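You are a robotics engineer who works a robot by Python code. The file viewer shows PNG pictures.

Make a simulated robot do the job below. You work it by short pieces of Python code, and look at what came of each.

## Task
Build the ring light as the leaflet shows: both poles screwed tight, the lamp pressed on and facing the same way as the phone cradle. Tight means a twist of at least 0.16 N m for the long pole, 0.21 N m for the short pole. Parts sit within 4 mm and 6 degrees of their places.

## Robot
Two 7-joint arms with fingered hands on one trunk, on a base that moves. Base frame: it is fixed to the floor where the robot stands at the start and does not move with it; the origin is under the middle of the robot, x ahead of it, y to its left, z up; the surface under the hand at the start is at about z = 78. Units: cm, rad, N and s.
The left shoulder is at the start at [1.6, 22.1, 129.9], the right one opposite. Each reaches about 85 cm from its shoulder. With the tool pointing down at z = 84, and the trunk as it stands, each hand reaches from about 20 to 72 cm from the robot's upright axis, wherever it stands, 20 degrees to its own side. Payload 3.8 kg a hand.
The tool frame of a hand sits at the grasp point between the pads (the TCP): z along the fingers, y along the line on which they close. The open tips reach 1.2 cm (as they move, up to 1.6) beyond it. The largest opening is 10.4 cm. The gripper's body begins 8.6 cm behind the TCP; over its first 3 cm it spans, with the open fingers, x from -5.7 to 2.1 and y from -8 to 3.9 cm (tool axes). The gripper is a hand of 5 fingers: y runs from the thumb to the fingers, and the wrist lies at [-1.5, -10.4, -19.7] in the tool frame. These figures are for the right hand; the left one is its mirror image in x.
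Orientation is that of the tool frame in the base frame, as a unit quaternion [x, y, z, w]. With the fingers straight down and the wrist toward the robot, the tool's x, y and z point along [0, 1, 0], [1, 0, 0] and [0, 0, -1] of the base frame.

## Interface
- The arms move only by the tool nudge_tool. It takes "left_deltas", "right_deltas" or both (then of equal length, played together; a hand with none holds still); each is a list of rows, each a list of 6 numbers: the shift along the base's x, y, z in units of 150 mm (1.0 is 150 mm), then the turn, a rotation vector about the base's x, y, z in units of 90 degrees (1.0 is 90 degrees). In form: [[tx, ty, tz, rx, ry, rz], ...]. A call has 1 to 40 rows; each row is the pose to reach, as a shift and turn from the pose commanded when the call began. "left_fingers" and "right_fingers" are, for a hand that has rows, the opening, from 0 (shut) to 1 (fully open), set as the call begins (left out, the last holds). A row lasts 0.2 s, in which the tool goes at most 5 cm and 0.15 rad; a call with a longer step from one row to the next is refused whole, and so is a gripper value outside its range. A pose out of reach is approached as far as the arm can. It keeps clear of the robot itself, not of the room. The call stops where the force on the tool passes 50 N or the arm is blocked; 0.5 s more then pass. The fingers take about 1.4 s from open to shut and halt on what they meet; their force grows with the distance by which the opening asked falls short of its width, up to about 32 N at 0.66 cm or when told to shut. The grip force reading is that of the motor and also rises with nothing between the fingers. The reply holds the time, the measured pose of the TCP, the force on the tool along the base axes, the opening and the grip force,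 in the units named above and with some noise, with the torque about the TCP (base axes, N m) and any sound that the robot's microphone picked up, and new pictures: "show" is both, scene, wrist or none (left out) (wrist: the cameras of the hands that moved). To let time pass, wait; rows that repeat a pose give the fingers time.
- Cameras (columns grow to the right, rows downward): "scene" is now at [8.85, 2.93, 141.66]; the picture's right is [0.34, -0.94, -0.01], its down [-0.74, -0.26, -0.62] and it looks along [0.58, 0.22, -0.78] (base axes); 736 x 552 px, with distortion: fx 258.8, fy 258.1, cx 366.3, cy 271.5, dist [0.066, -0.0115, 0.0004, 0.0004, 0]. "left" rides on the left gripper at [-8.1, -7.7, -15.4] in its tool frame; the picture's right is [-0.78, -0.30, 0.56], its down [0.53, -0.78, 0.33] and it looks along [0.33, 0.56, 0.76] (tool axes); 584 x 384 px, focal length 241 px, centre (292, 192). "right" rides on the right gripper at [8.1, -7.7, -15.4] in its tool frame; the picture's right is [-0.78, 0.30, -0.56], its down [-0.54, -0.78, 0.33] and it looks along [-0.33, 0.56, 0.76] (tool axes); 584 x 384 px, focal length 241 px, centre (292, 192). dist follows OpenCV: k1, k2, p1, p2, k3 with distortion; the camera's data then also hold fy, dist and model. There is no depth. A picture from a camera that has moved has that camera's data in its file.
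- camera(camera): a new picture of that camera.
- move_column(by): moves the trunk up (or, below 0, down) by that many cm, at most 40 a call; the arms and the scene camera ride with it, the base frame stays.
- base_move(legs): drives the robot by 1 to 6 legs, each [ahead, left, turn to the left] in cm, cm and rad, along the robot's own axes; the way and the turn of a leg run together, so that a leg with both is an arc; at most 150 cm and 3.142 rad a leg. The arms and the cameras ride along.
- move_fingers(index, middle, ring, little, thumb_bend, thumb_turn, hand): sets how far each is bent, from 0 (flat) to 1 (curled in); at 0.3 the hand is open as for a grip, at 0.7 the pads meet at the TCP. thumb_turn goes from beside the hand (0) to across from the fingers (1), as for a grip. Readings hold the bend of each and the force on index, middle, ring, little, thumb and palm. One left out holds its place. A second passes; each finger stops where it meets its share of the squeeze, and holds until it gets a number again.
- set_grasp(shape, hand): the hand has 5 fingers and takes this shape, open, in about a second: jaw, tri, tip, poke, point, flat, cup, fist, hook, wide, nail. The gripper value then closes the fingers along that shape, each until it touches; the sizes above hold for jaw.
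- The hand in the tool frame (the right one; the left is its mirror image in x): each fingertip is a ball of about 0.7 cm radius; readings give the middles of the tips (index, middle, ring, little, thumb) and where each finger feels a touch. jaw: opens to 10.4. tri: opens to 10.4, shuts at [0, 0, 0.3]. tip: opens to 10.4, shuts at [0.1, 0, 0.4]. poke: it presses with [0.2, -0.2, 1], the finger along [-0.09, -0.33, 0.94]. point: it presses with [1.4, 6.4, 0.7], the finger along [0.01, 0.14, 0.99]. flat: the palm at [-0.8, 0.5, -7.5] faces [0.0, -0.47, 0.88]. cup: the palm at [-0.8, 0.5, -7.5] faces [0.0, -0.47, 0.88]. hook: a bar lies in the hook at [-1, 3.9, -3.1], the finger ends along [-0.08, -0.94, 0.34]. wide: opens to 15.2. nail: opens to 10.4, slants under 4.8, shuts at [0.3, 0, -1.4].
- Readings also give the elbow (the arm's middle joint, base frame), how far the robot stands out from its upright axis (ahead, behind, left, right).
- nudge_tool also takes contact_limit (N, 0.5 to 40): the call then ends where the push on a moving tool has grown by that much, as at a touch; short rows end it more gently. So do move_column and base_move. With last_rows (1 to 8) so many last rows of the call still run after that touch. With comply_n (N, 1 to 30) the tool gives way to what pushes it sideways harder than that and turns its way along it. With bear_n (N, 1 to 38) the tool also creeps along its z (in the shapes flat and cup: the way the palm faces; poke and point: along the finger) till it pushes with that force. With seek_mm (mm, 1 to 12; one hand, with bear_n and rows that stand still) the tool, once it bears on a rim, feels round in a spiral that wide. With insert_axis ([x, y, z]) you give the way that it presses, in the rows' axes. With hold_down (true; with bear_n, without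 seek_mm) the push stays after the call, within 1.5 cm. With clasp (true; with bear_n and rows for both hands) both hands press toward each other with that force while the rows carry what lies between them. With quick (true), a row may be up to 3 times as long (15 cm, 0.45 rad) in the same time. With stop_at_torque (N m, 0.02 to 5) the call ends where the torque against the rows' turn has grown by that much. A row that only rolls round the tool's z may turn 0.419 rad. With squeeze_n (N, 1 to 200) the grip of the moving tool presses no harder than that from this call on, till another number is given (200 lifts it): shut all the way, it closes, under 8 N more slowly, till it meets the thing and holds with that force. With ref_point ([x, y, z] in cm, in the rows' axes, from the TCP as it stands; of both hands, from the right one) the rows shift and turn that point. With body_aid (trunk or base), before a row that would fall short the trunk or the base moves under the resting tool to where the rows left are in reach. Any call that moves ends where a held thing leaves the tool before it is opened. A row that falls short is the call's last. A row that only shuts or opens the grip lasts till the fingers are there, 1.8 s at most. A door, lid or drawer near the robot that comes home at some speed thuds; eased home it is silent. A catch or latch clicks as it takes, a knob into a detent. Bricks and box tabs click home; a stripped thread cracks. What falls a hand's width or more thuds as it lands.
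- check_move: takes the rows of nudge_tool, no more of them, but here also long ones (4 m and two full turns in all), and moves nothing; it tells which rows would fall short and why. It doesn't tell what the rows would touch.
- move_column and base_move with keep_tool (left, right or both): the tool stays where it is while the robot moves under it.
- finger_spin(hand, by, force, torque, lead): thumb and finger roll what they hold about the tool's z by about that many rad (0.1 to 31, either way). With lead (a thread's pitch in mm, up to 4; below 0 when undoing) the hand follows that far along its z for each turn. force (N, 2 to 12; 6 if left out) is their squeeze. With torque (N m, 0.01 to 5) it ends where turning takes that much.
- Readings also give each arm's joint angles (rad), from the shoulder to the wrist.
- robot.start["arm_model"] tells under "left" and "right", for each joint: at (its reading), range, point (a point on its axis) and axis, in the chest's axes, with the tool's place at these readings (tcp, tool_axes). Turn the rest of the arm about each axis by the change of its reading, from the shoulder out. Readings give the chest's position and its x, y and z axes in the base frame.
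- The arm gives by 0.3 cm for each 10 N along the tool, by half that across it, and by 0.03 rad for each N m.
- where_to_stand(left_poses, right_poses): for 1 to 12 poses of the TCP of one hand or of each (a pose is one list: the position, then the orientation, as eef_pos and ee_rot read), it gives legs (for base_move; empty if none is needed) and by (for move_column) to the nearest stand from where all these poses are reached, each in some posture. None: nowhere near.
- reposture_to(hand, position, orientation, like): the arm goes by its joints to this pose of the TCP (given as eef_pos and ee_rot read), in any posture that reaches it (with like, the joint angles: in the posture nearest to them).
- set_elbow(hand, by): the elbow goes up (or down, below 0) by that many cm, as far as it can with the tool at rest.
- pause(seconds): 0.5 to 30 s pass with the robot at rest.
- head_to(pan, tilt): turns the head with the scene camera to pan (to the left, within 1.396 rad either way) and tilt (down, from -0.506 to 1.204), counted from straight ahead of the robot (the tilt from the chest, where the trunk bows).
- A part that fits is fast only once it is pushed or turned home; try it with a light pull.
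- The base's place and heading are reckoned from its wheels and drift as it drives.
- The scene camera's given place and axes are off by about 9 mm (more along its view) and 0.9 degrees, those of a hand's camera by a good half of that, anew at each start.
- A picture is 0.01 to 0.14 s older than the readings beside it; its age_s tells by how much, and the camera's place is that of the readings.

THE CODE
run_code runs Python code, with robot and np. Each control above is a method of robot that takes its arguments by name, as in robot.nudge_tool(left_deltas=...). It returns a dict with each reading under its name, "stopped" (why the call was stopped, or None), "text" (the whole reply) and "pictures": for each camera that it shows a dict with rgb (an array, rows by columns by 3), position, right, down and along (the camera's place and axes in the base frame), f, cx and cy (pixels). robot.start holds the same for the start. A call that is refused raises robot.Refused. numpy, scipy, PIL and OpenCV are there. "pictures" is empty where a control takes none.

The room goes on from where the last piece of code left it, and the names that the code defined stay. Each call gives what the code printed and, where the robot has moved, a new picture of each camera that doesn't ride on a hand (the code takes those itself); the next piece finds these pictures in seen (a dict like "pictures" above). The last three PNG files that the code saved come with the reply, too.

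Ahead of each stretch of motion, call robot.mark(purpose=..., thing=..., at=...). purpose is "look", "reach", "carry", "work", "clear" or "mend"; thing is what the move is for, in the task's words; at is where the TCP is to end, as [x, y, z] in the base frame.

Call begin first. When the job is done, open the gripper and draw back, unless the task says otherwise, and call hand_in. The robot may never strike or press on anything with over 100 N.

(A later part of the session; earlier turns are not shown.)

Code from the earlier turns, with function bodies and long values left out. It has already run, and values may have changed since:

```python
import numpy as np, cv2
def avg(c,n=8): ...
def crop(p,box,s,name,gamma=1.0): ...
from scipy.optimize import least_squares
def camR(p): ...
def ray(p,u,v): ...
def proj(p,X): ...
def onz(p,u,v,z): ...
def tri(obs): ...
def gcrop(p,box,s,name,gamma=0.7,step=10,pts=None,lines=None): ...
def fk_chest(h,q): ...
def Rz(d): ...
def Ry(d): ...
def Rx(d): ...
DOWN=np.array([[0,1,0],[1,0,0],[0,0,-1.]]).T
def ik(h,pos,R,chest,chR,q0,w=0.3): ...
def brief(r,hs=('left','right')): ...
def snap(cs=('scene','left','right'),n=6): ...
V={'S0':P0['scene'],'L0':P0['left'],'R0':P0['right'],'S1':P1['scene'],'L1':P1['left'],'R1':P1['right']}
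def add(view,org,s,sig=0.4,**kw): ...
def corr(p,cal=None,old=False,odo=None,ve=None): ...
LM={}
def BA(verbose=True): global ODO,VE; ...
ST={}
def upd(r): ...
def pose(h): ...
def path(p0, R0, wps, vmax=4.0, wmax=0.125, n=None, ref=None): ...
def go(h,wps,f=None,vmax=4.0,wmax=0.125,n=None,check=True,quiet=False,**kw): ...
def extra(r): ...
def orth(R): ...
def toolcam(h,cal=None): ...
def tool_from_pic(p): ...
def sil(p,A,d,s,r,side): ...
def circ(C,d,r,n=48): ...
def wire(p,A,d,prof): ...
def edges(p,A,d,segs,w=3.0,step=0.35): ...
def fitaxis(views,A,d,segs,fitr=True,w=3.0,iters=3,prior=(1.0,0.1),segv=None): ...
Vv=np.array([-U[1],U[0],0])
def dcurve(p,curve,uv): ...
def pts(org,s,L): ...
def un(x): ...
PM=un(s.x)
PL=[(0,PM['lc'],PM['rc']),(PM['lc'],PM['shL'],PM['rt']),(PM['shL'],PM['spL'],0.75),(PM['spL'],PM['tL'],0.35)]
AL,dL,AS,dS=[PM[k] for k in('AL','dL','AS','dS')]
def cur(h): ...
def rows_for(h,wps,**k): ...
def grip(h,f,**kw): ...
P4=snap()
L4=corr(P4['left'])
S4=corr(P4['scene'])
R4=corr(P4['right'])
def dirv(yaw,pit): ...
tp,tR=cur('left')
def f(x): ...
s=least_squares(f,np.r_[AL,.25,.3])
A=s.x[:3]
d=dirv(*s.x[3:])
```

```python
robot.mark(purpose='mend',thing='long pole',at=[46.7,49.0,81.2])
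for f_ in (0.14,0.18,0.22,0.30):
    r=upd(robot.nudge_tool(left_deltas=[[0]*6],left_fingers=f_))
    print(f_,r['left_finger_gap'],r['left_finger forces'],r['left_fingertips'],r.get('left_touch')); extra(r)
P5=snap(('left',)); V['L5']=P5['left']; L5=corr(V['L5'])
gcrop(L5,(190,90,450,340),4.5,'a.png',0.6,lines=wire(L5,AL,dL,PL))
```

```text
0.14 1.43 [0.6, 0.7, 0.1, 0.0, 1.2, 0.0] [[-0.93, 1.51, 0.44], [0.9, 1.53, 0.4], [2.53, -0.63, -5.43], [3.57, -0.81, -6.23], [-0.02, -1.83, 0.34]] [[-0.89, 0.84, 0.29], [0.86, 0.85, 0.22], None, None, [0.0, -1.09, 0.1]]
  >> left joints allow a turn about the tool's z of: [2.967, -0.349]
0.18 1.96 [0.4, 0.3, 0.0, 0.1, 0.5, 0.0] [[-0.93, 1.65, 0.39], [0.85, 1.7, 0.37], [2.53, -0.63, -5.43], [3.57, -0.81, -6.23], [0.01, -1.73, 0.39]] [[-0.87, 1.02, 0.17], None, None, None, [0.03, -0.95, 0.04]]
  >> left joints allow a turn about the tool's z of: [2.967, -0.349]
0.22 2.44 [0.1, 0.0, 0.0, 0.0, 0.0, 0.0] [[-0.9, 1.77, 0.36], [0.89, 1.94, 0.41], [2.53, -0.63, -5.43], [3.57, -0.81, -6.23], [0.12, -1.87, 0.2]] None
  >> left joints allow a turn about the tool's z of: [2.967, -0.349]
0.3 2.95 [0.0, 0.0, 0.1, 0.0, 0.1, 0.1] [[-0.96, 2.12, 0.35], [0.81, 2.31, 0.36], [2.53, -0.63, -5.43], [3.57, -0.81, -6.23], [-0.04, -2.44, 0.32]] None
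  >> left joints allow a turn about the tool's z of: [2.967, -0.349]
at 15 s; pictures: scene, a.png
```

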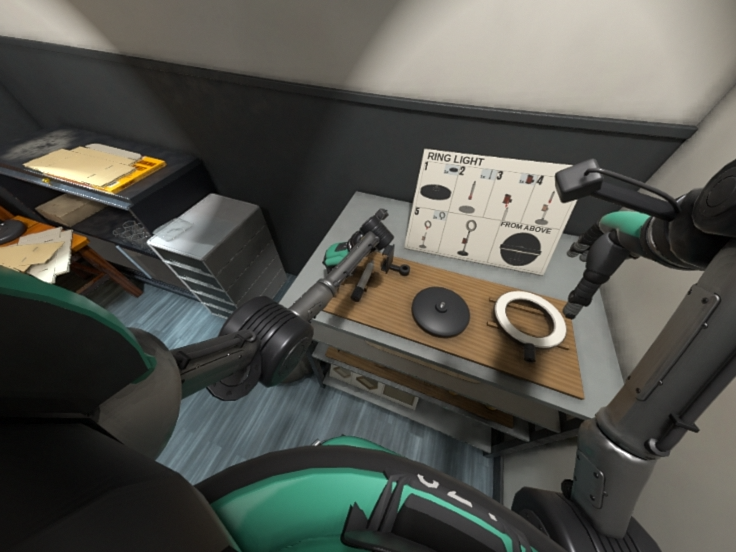

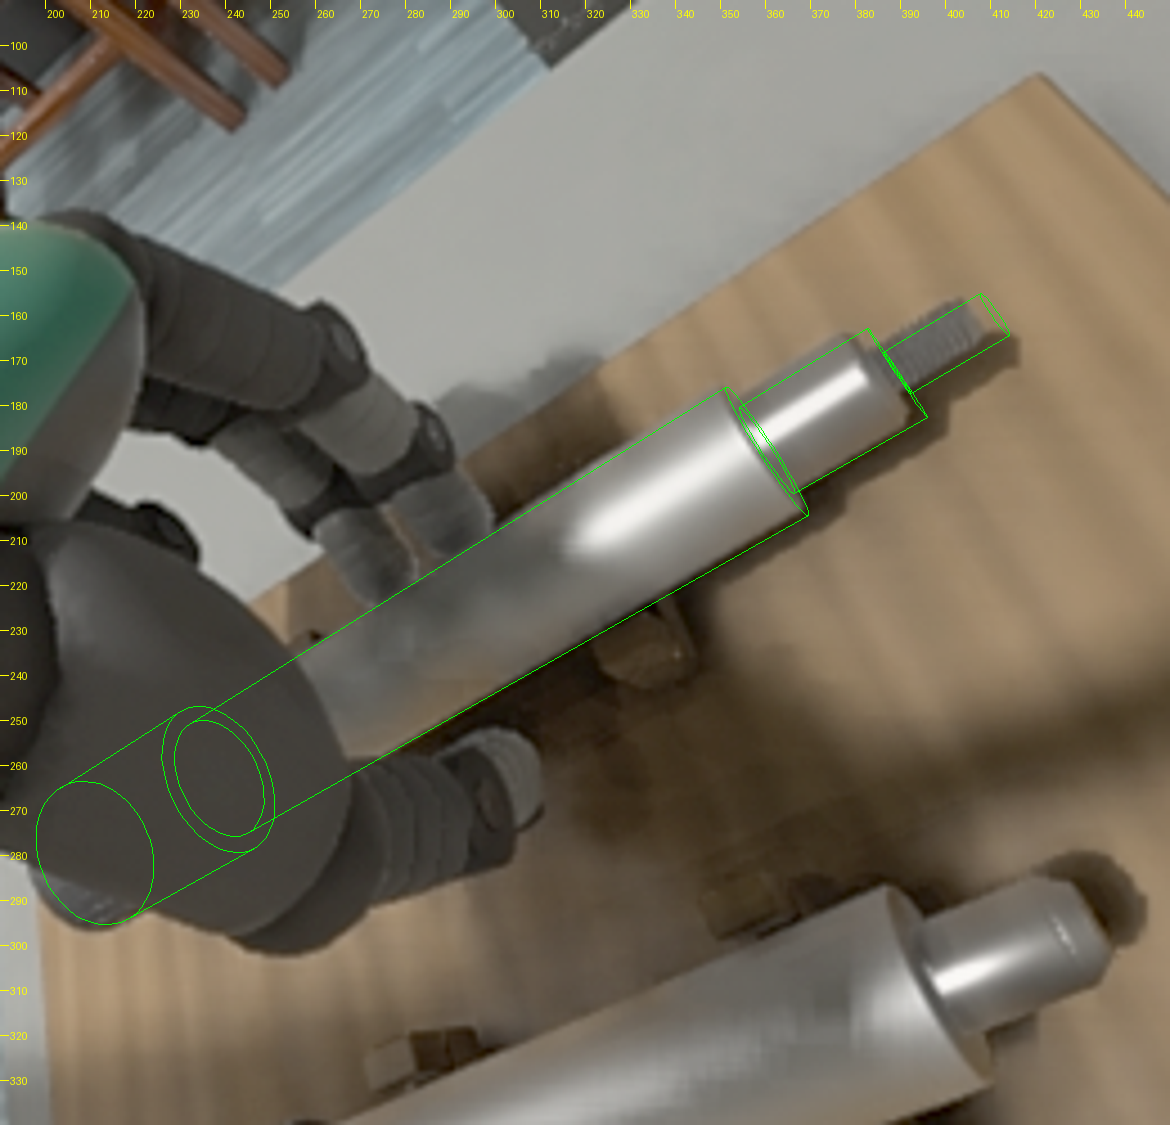

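```python
def touch(h):
    r=ST; print('  gap',r[h+'_finger_gap'],'grip',r[h+'_grip_force'],'ff',r[h+'_finger forces'],'\n  tips',r[h+'_fingertips'],'\n  touch',r.get(h+'_touch'))
robot.mark(purpose='mend',thing='long pole',at=[46.7,49.1,81.8])
r=upd(robot.nudge_tool(left_deltas=[[0,0,0.3/15,0,0,0],[0,0,0.6/15,0,0,0]]))
r=upd(robot.nudge_tool(left_deltas=[[0]*6],left_fingers=0.0,squeeze_n=10)); brief(r,('left',)); touch('left'); extra(r)
P6=snap(('left',)); L6=corr(P6['left'])
gcrop(L6,(190,90,450,340),4.5,'a.png',0.6,lines=wire(L6,AL-0.25*dL,dL,PL)); print(cur('left'))
```

```text
t 16.7 stopped: None
  left pos [46.62, 49.02, 81.79] q [-0.095, 0.995, 0.002, 0.001] F [-0.9, 0.6, 0.8] T [0.05, 0.01, 0.04] gap 1.89 grip 10.1
    joints [0.574, 0.024, -0.225, 0.965, -0.499, -1.62, 1.752] elbow [14.8, 37.53, 106.43] ff [3.7, 5.2, 0.1, 0.0, 8.8, 0.1]
  gap 1.89 grip 10.1 ff [3.7, 5.2, 0.1, 0.0, 8.8, 0.1] 
  tips [[-0.87, 1.71, 0.36], [0.82, 1.74, 0.34], [2.53, -0.65, -5.77], [3.59, -0.83, -6.4], [-0.08, -1.42, 0.35]] 
  touch [[-0.88, 1.23, 0.32], [0.78, 1.2, 0.34], None, None, [-0.03, -1.03, 0.32]]
  >> left joints allow a turn about the tool's z of: [3.142, -0.349]
(array([46.657, 48.97 , 81.628]), array([[-0.981, -0.193,  0.004],
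       [-0.193,  0.981,  0.002],
       [-0.004,  0.002, -1.   ]]))
at 17 s; pictures: scene, a.png
```

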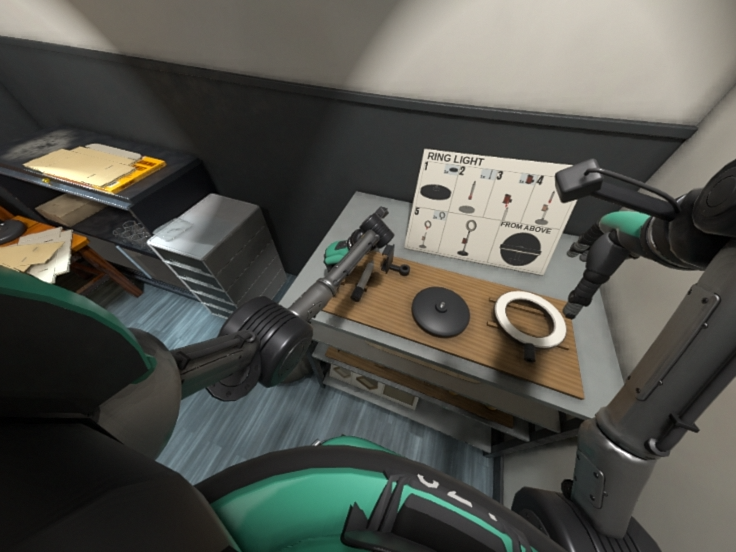

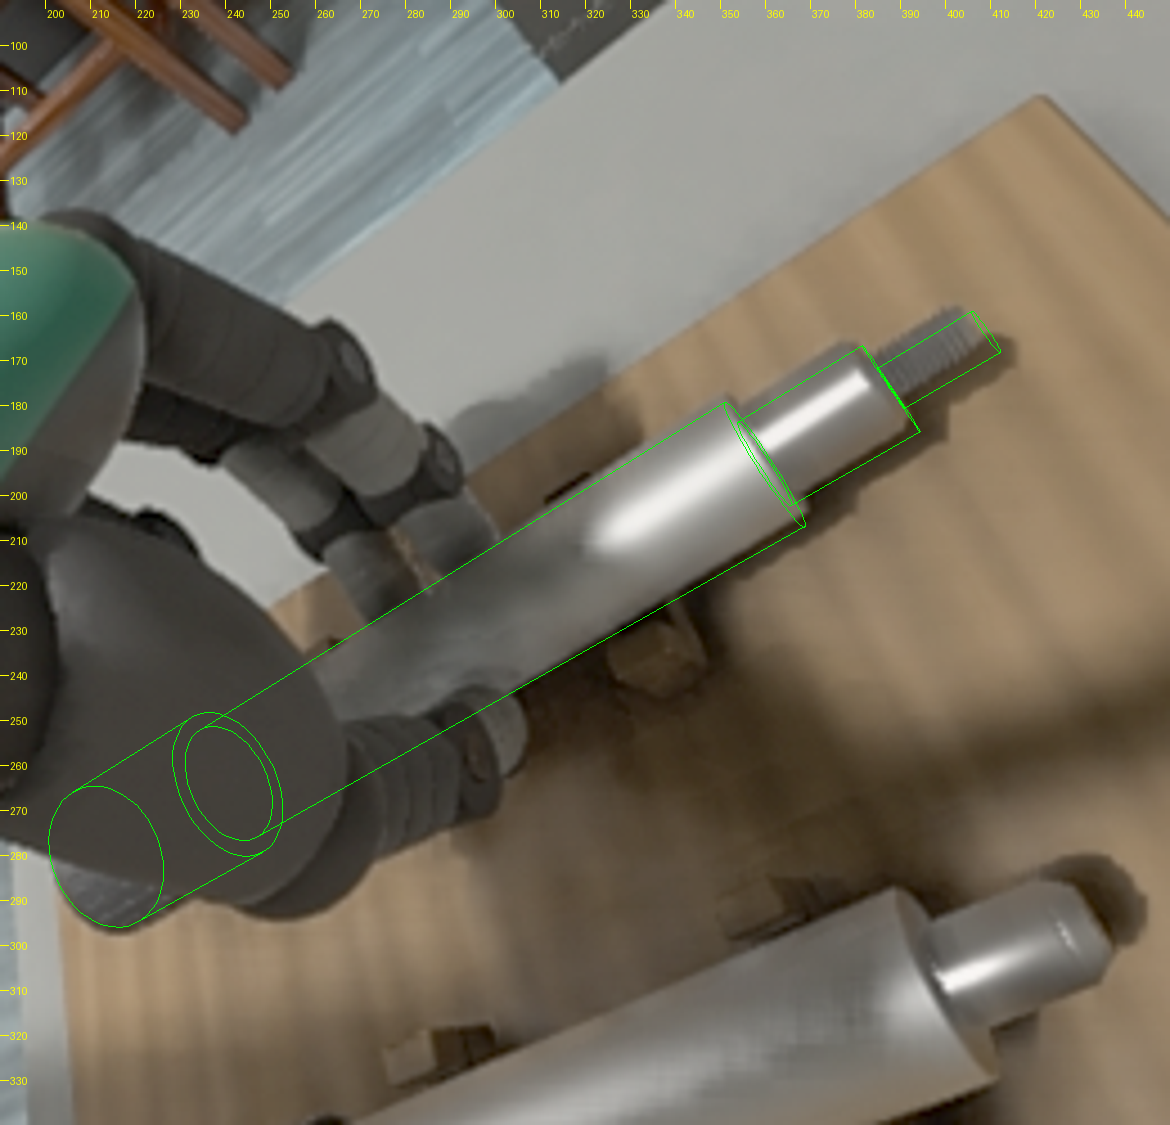

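```python
TY=10.9
def SIDE_L(yaw): return Rz(TY+yaw)@Ry(-90)@Rz(90)@DOWN
st=LM['st'].copy()
p0,R0=cur('left')
for y in (-30,-40,-50):
    rows=path(p0,R0,[(p0+[0,0,5],R0),([st[0],st[1],95.5],SIDE_L(y)),([st[0],st[1],92],SIDE_L(y)),([st[0],st[1],92],SIDE_L(y-60))],vmax=6,wmax=0.14)
    print(y,len(rows),robot.check_move(left_deltas=rows[:40])['text'][:300])
robot.mark(purpose='carry',thing='long pole',at=[46.7,49,86])
r=go('left',[(p0+[0,0,4.5],R0)],vmax=2.0,squeeze_n=14); touch('left')
```

```text
-30 23 left hand would fall short: row 14, 15, 16, 17, 18, 19, 20, 21, 22, 23 (row 14: joint 7 at its end (1 is at the shoulder); short by 1.0 cm and 0.14 rad; another posture of the arm reaches the last pose; with body_aid the robot looks for a place from which the rows are in reach)
left fingertips at th
-40 23 left hand would fall short: row 14, 15, 16, 17, 18, 19, 20, 21, 22, 23 (row 14: joint 7 at its end (1 is at the shoulder); short by 0.5 cm and 0.122 rad; another posture of the arm reaches the last pose; with body_aid the robot looks for a place from which the rows are in reach)
left fingertips at t
-50 24 left hand would fall short: row 15, 16, 17, 18, 19, 20, 21 (row 15: joint 7 at its end (1 is at the shoulder); short by 1.2 cm and 0.087 rad; another posture of the arm reaches the last pose; with body_aid the robot looks for a place from which the rows are in reach)
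left fingertips at the last pose
t 18.1 stopped: None
  left pos [46.68, 49.13, 86.27] q [-0.095, 0.995, 0.002, 0.001] F [0.2, 0.2, -1.2] T [0.02, 0.0, -0.02] gap 1.73 grip 14.6
    joints [0.562, 0.061, -0.244, 1.136, -0.471, -1.752, 1.684] elbow [14.41, 38.26, 106.62] ff [6.1, 6.6, 0.0, 0.0, 12.7, 0.0]
  >> left joints allow a turn about the tool's z of: [3.316, -0.698]
  gap 1.73 grip 14.6 ff [6.1, 6.6, 0.0, 0.0, 12.7, 0.0] 
  tips [[-0.91, 1.57, 0.28], [0.9, 1.64, 0.39], [2.44, -0.34, -6.6], [3.79, -0.66, -6.98], [-0.11, -1.48, 0.24]] 
  touch [[-0.94, 1.23, 0.31], [0.87, 1.13, 0.39], None, None, [-0.04, -0.99, 0.22]]
at 18 s; pictures: scene
```

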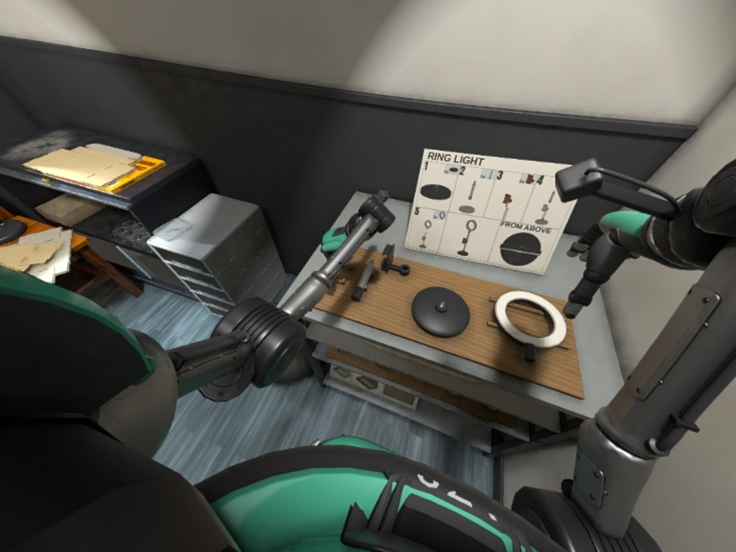

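```python
def chest(): return np.array(ST['chest position']),np.array(ST['chest axes']).T
def fkw(h,q):
    c,cR=chest(); p,R,pts_=fk_chest(h,q); return cR@p+c,orth(cR@R),pts_@cR.T+c
q0=np.array(ST['left_joint angles']); p0,R0=cur('left'); print(fkw('left',q0)[0],p0)
for y in (-50,-60,-70,-80,-100,-110):
    q,e,pp=ik('left',[st[0],st[1],95.5],SIDE_L(y),*chest(),np.array([0.2,0.0,0.3,1.3,1.2,-0.7,0.]))
    print(y,round(e,2),q.round(2),pp[3].round(0),pp[5].round(0))
def jwps(h,p1,R1,qg,k=5,lift=None):
    p0,R0=cur(h); q0=np.array(ST[h+'_joint angles']); q1,e,_=ik(h,p1,R1,*chest(),np.array(qg)); out=[]
    for t in np.linspace(0,1,k+1)[1:-1]:
        p,R,_=fkw(h,q0+(q1-q0)*t); out.append((p,R))
    return out+[(np.array(p1,float),R1)]
for y in (-65,-75):
    W=jwps('left',[st[0],st[1],95.5],SIDE_L(y),[0.2,0.0,0.3,1.3,1.2,-0.7,0.])
    for p,R in W: print(p.round(1),'socket',(p+R@[8.75,0,0]).round(1),'tip',(p+R@[-9.6,0,0]).round(1),'z',R[:,2].round(2))
    rows=path(p0,R0,W+[([st[0],st[1],92],SIDE_L(y)),([st[0],st[1],92],SIDE_L(y-40))])
    print(y,len(rows),robot.check_move(left_deltas=rows[:40])['text'][:300])
```

```text
[46.752 49.173 86.36 ] [46.79  49.297 86.293]
-50 0.04 [-0.22 -0.4  -0.09  1.58  2.07 -0.25 -0.94] [ -4.  22. 103.] [28. 24. 94.]
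-60 0.01 [-0.16 -0.4   0.02  1.57  1.57 -0.46 -0.44] [ -3.  22. 103.] [29. 28. 94.]
-70 0.0 [-0.08 -0.38  0.11  1.53  1.42 -0.68 -0.28] [ -0.  24. 102.] [30. 31. 94.]
-80 0.0 [ 0.02 -0.28  0.12  1.45  1.42 -0.84 -0.2 ] [  2.  27. 102.] [33. 34. 94.]
-100 0.0 [ 0.27 -0.15  0.14  1.17  1.46 -1.17 -0.19] [  8.  32. 103.] [39. 39. 94.]
-110 0.01 [ 0.43 -0.12  0.15  0.94  1.45 -1.34 -0.24] [ 12.  34. 104.] [42. 41. 94.]
[47.1 34.5 80.7] socket [38.8 37.  80.2] tip [56.3 31.8 81.4] z [-0.08 -0.47 -0.88]
[47.1 21.8 81.9] socket [40.6 26.  77.9] tip [54.3 17.2 86.3] z [-0.1  -0.77 -0.63]
[47.8 14.6 87.2] socket [43.8 17.5 80. ] tip [52.2 11.4 95.1] z [ 0.01 -0.92 -0.38]
[49.1 14.2 92.9] socket [47.6 15.2 84.3] tip [ 50.7  13.2 102.3] z [ 0.26 -0.95 -0.15]
[49.5 19.7 95.5] socket [49.5 19.7 86.8] tip [ 49.5  19.7 105.1] z [ 0.59 -0.81 -0.  ]
-65 30 every row is in reach
left fingertips at the last pose, as now bent (base frame): [[51.0, 19.0, 92.9], [51.0, 18.9, 91.1], [49.5, 26.0, 89.5], [49.3, 26.5, 88.3], [47.9, 19.2, 92.1]]
[46.9 36.1 81. ] socket [38.4 38.2 80.7] tip [56.2 33.7 81.3] z [-0.09 -0.46 -0.89]
[46.9 24.5 81.6] socket [39.9 28.5 78.3] tip [54.6 20.  85.3] z [-0.12 -0.75 -0.65]
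[47.5 17.3 86.1] socket [42.8 20.5 79.5] tip [52.6 13.7 93.4] z [-0.05 -0.91 -0.41]
[48.7 15.8 91.7] socket [46.6 17.  83.3] tip [ 50.9  14.4 100.9] z [ 0.15 -0.97 -0.18]
[49.5 19.7 95.5] socket [49.5 19.7 86.8] tip [ 49.5  19.7 105.1] z [ 0.44 -0.9  -0.  ]
-75 30 every row is in reach
left fingertips at the last pose, as now bent (base frame): [[50.9, 18.7, 92.9], [50.8, 18.7, 91.1], [50.6, 25.9, 89.5], [50.5, 26.4, 88.3], [47.9, 19.5, 92.1]]
at 18 s; pictures: scene
```

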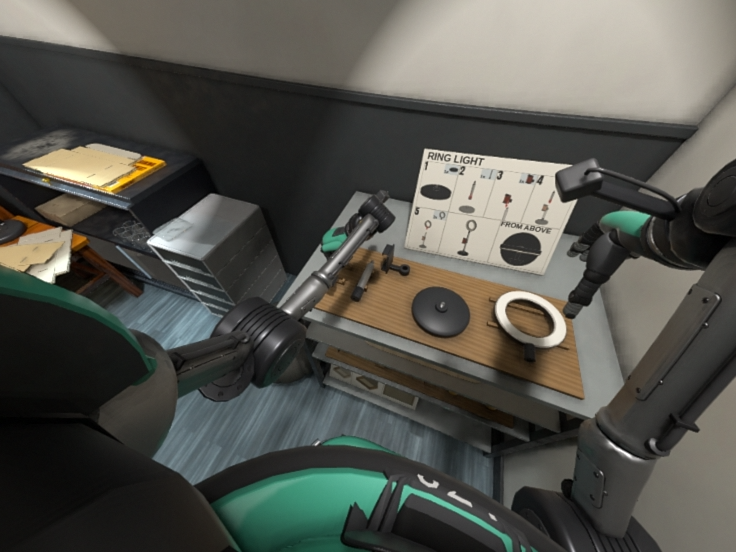

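```python
Rt=SIDE_L(-70); HOLD=np.array([8.75,0.08,0.3])
pt=np.array([st[0],st[1],85.7])-Rt@HOLD
W=jwps('left',pt,Rt,[0.2,0.0,0.3,1.3,1.2,-0.7,0.])
p0,R0=cur('left')
W2=[]
for i,(p,R) in enumerate(W):
    t=(i+1)/5; q=p0+(pt-p0)*t; q[2]=[90.5,94,96,96.3,pt[2]][i]
    if i==3: q[:2]=p0[:2]+(pt-p0)[:2]*0.88
    W2.append((q,R)); print(q.round(1),'socket',(q+R@HOLD).round(1),'wrist',(q+R@[1.5,-10.4,-19.7]).round(1))
robot.mark(purpose='carry',thing='long pole',at=pt.round(1).tolist())
r=go('left',W2,wmax=0.12); touch('left')
P7=snap(); 
for c,k in (('scene','S7'),('left','L7'),('right','R7')): V[k]=P7[c]
S7,L7,R7=[corr(V[k]) for k in('S7','L7','R7')]
tp,tR=cur('left'); A=tp+tR@HOLD; d=-tR[:,0]; print(A,d)
gcrop(L7,(130,90,450,384),3.6,'a.png',0.6,lines=wire(L7,A,d,PL))
gcrop(R7,(60,70,260,250),6,'b.png',0.6,lines=wire(R7,A,d,PL))
gcrop(S7,(390,220,500,340),9,'c.png',0.6,lines=wire(S7,A,d,PL))
```

```text
[47.3 43.4 90.5] socket [38.9 45.7 89.9] wrist [ 45.1  44.3 112.7]
[47.8 37.5 94. ] socket [41.  41.5 90.1] wrist [ 42.8  48.7 112.6]
[48.3 31.6 96. ] socket [44.  34.4 88.9] wrist [ 39.3  48.6 107.3]
[49.  23.4 96.3] socket [47.3 24.2 87.7] wrist [34.9 40.3 99.8]
[49.3 19.9 94.4] socket [49.5 19.7 85.7] wrist [30.3 31.4 93. ]
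t 23.4 stopped: None
  left pos [49.15, 19.55, 94.37] q [0.353, 0.616, -0.347, 0.613] F [0.1, -0.7, -0.1] T [0.0, 0.03, 0.0] gap 1.7 grip 14.1
    joints [-0.059, -0.045, -0.208, 1.499, 1.85, -0.389, -0.375] elbow [-1.67, 32.3, 100.29] ff [6.0, 6.7, 0.1, 0.0, 12.8, 0.0]
  >> left joints allow a turn about the tool's z of: [0.0, 0.0]
  gap 1.7 grip 14.1 ff [6.0, 6.7, 0.1, 0.0, 12.8, 0.0] 
  tips [[-0.91, 1.57, 0.28], [0.9, 1.64, 0.39], [2.54, -0.38, -6.61], [3.79, -0.66, -6.98], [-0.03, -1.56, 0.31]] 
  touch [[-0.85, 1.07, 0.36], [0.89, 1.08, 0.39], None, None, [0.02, -1.0, 0.21]]
[49.374 19.61  85.596] [ 0.002 -0.007  1.   ]
at 23 s; pictures: scene, a.png, b.png, c.png
```

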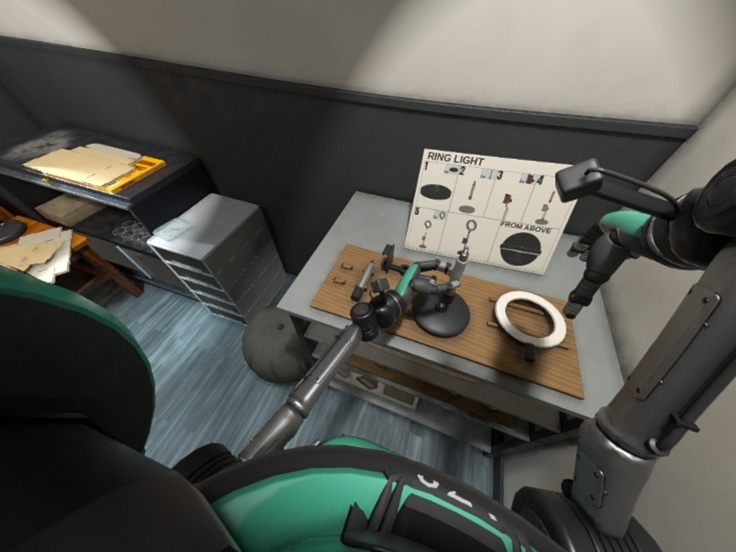

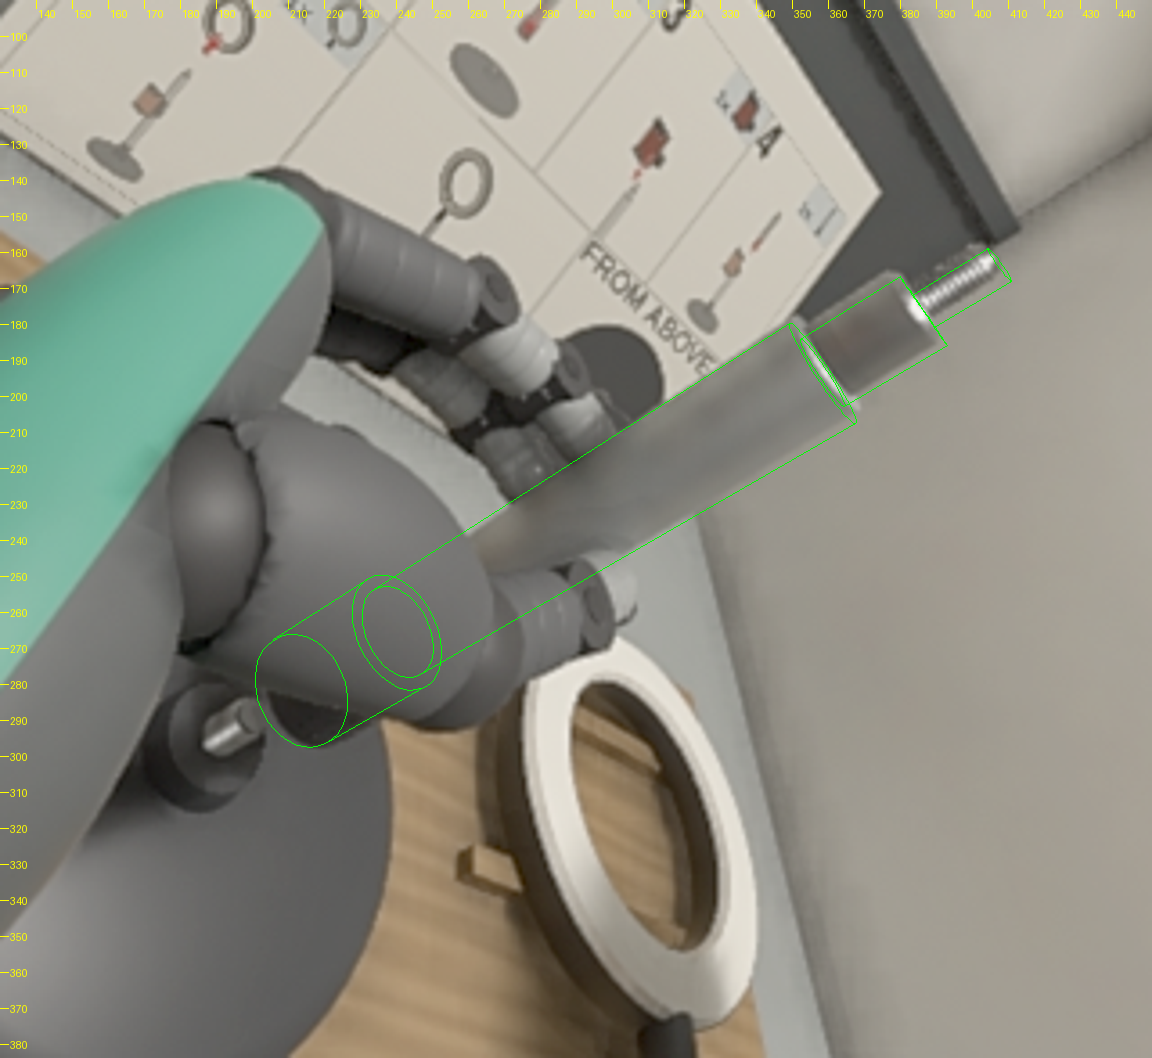

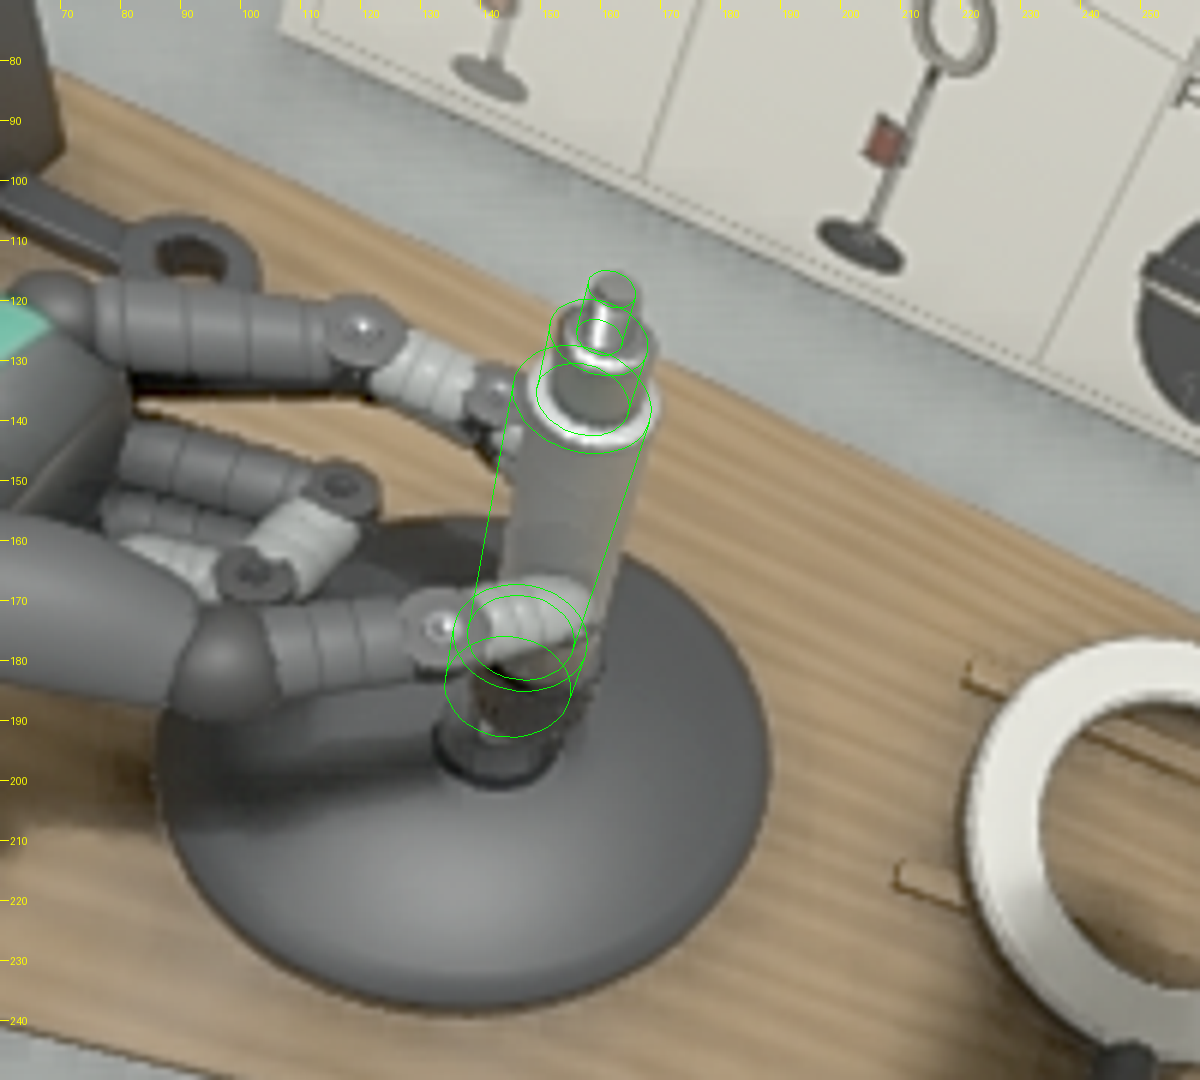

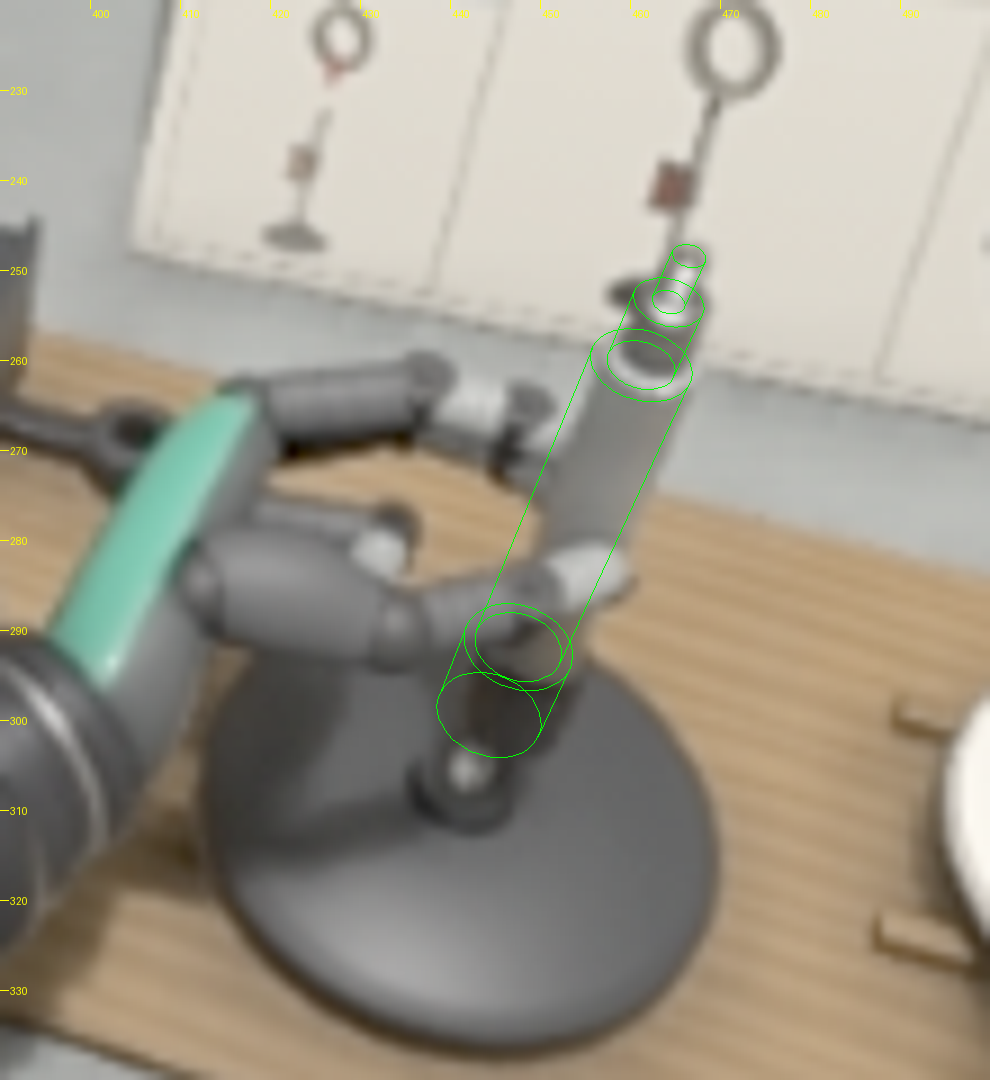

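```python
P7=snap(n=16)
for c,k in (('scene','S7'),('left','L7'),('right','R7')): V[k]=P7[c]
S7,L7,R7=[corr(V[k]) for k in('S7','L7','R7')]
gcrop(L7,(160,260,240,330),14,'a.png',0.45,5)
gcrop(R7,(120,105,180,210),11,'b.png',0.45,5)
gcrop(L7,(0,0,420,200),3.5,'c.png',0.8,10)
```

```text
at 23 s; pictures: a.png, b.png, c.png
```

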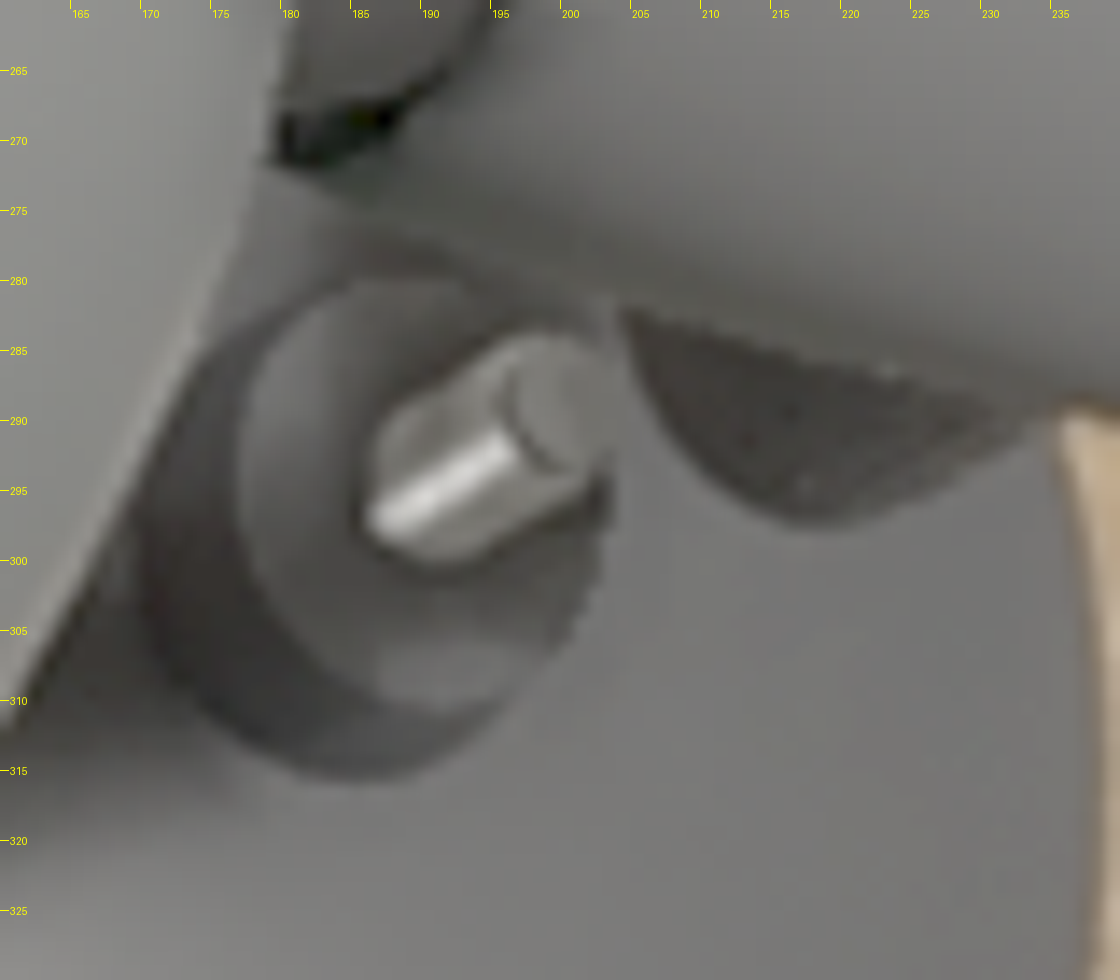

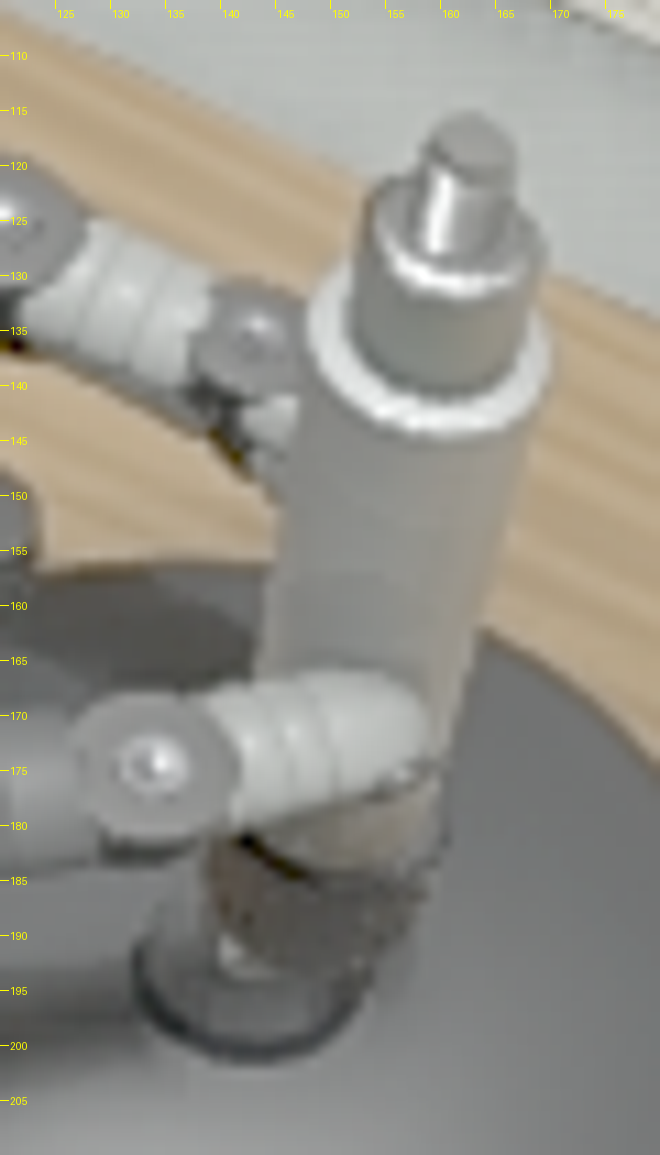

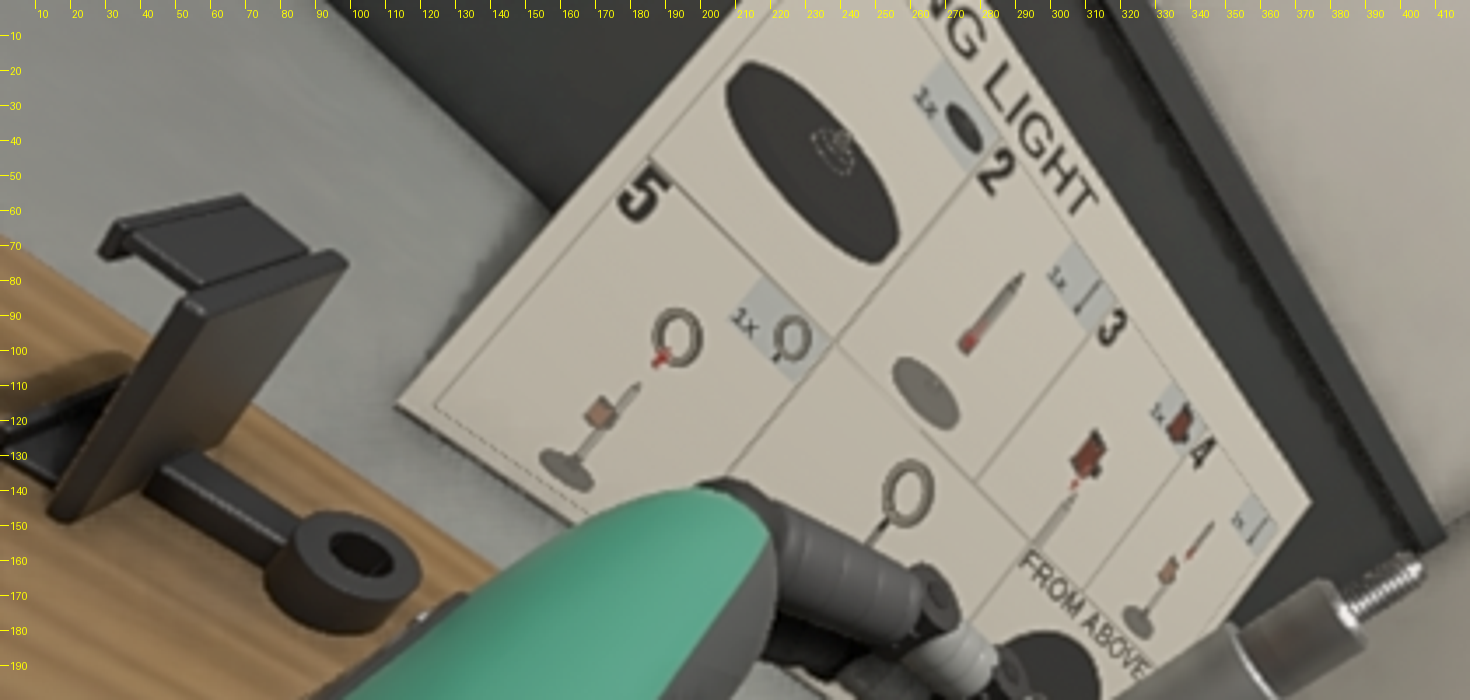

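```python
gcrop(S7,(425,240,480,320),14,'a.png',0.45,5)
gcrop(L7,(290,145,420,250),10,'b.png',1.0,5)
gcrop(R7,(95,0,365,170),5,'c.png',1.0,10)
```

```text
at 23 s; pictures: a.png, b.png, c.png
```

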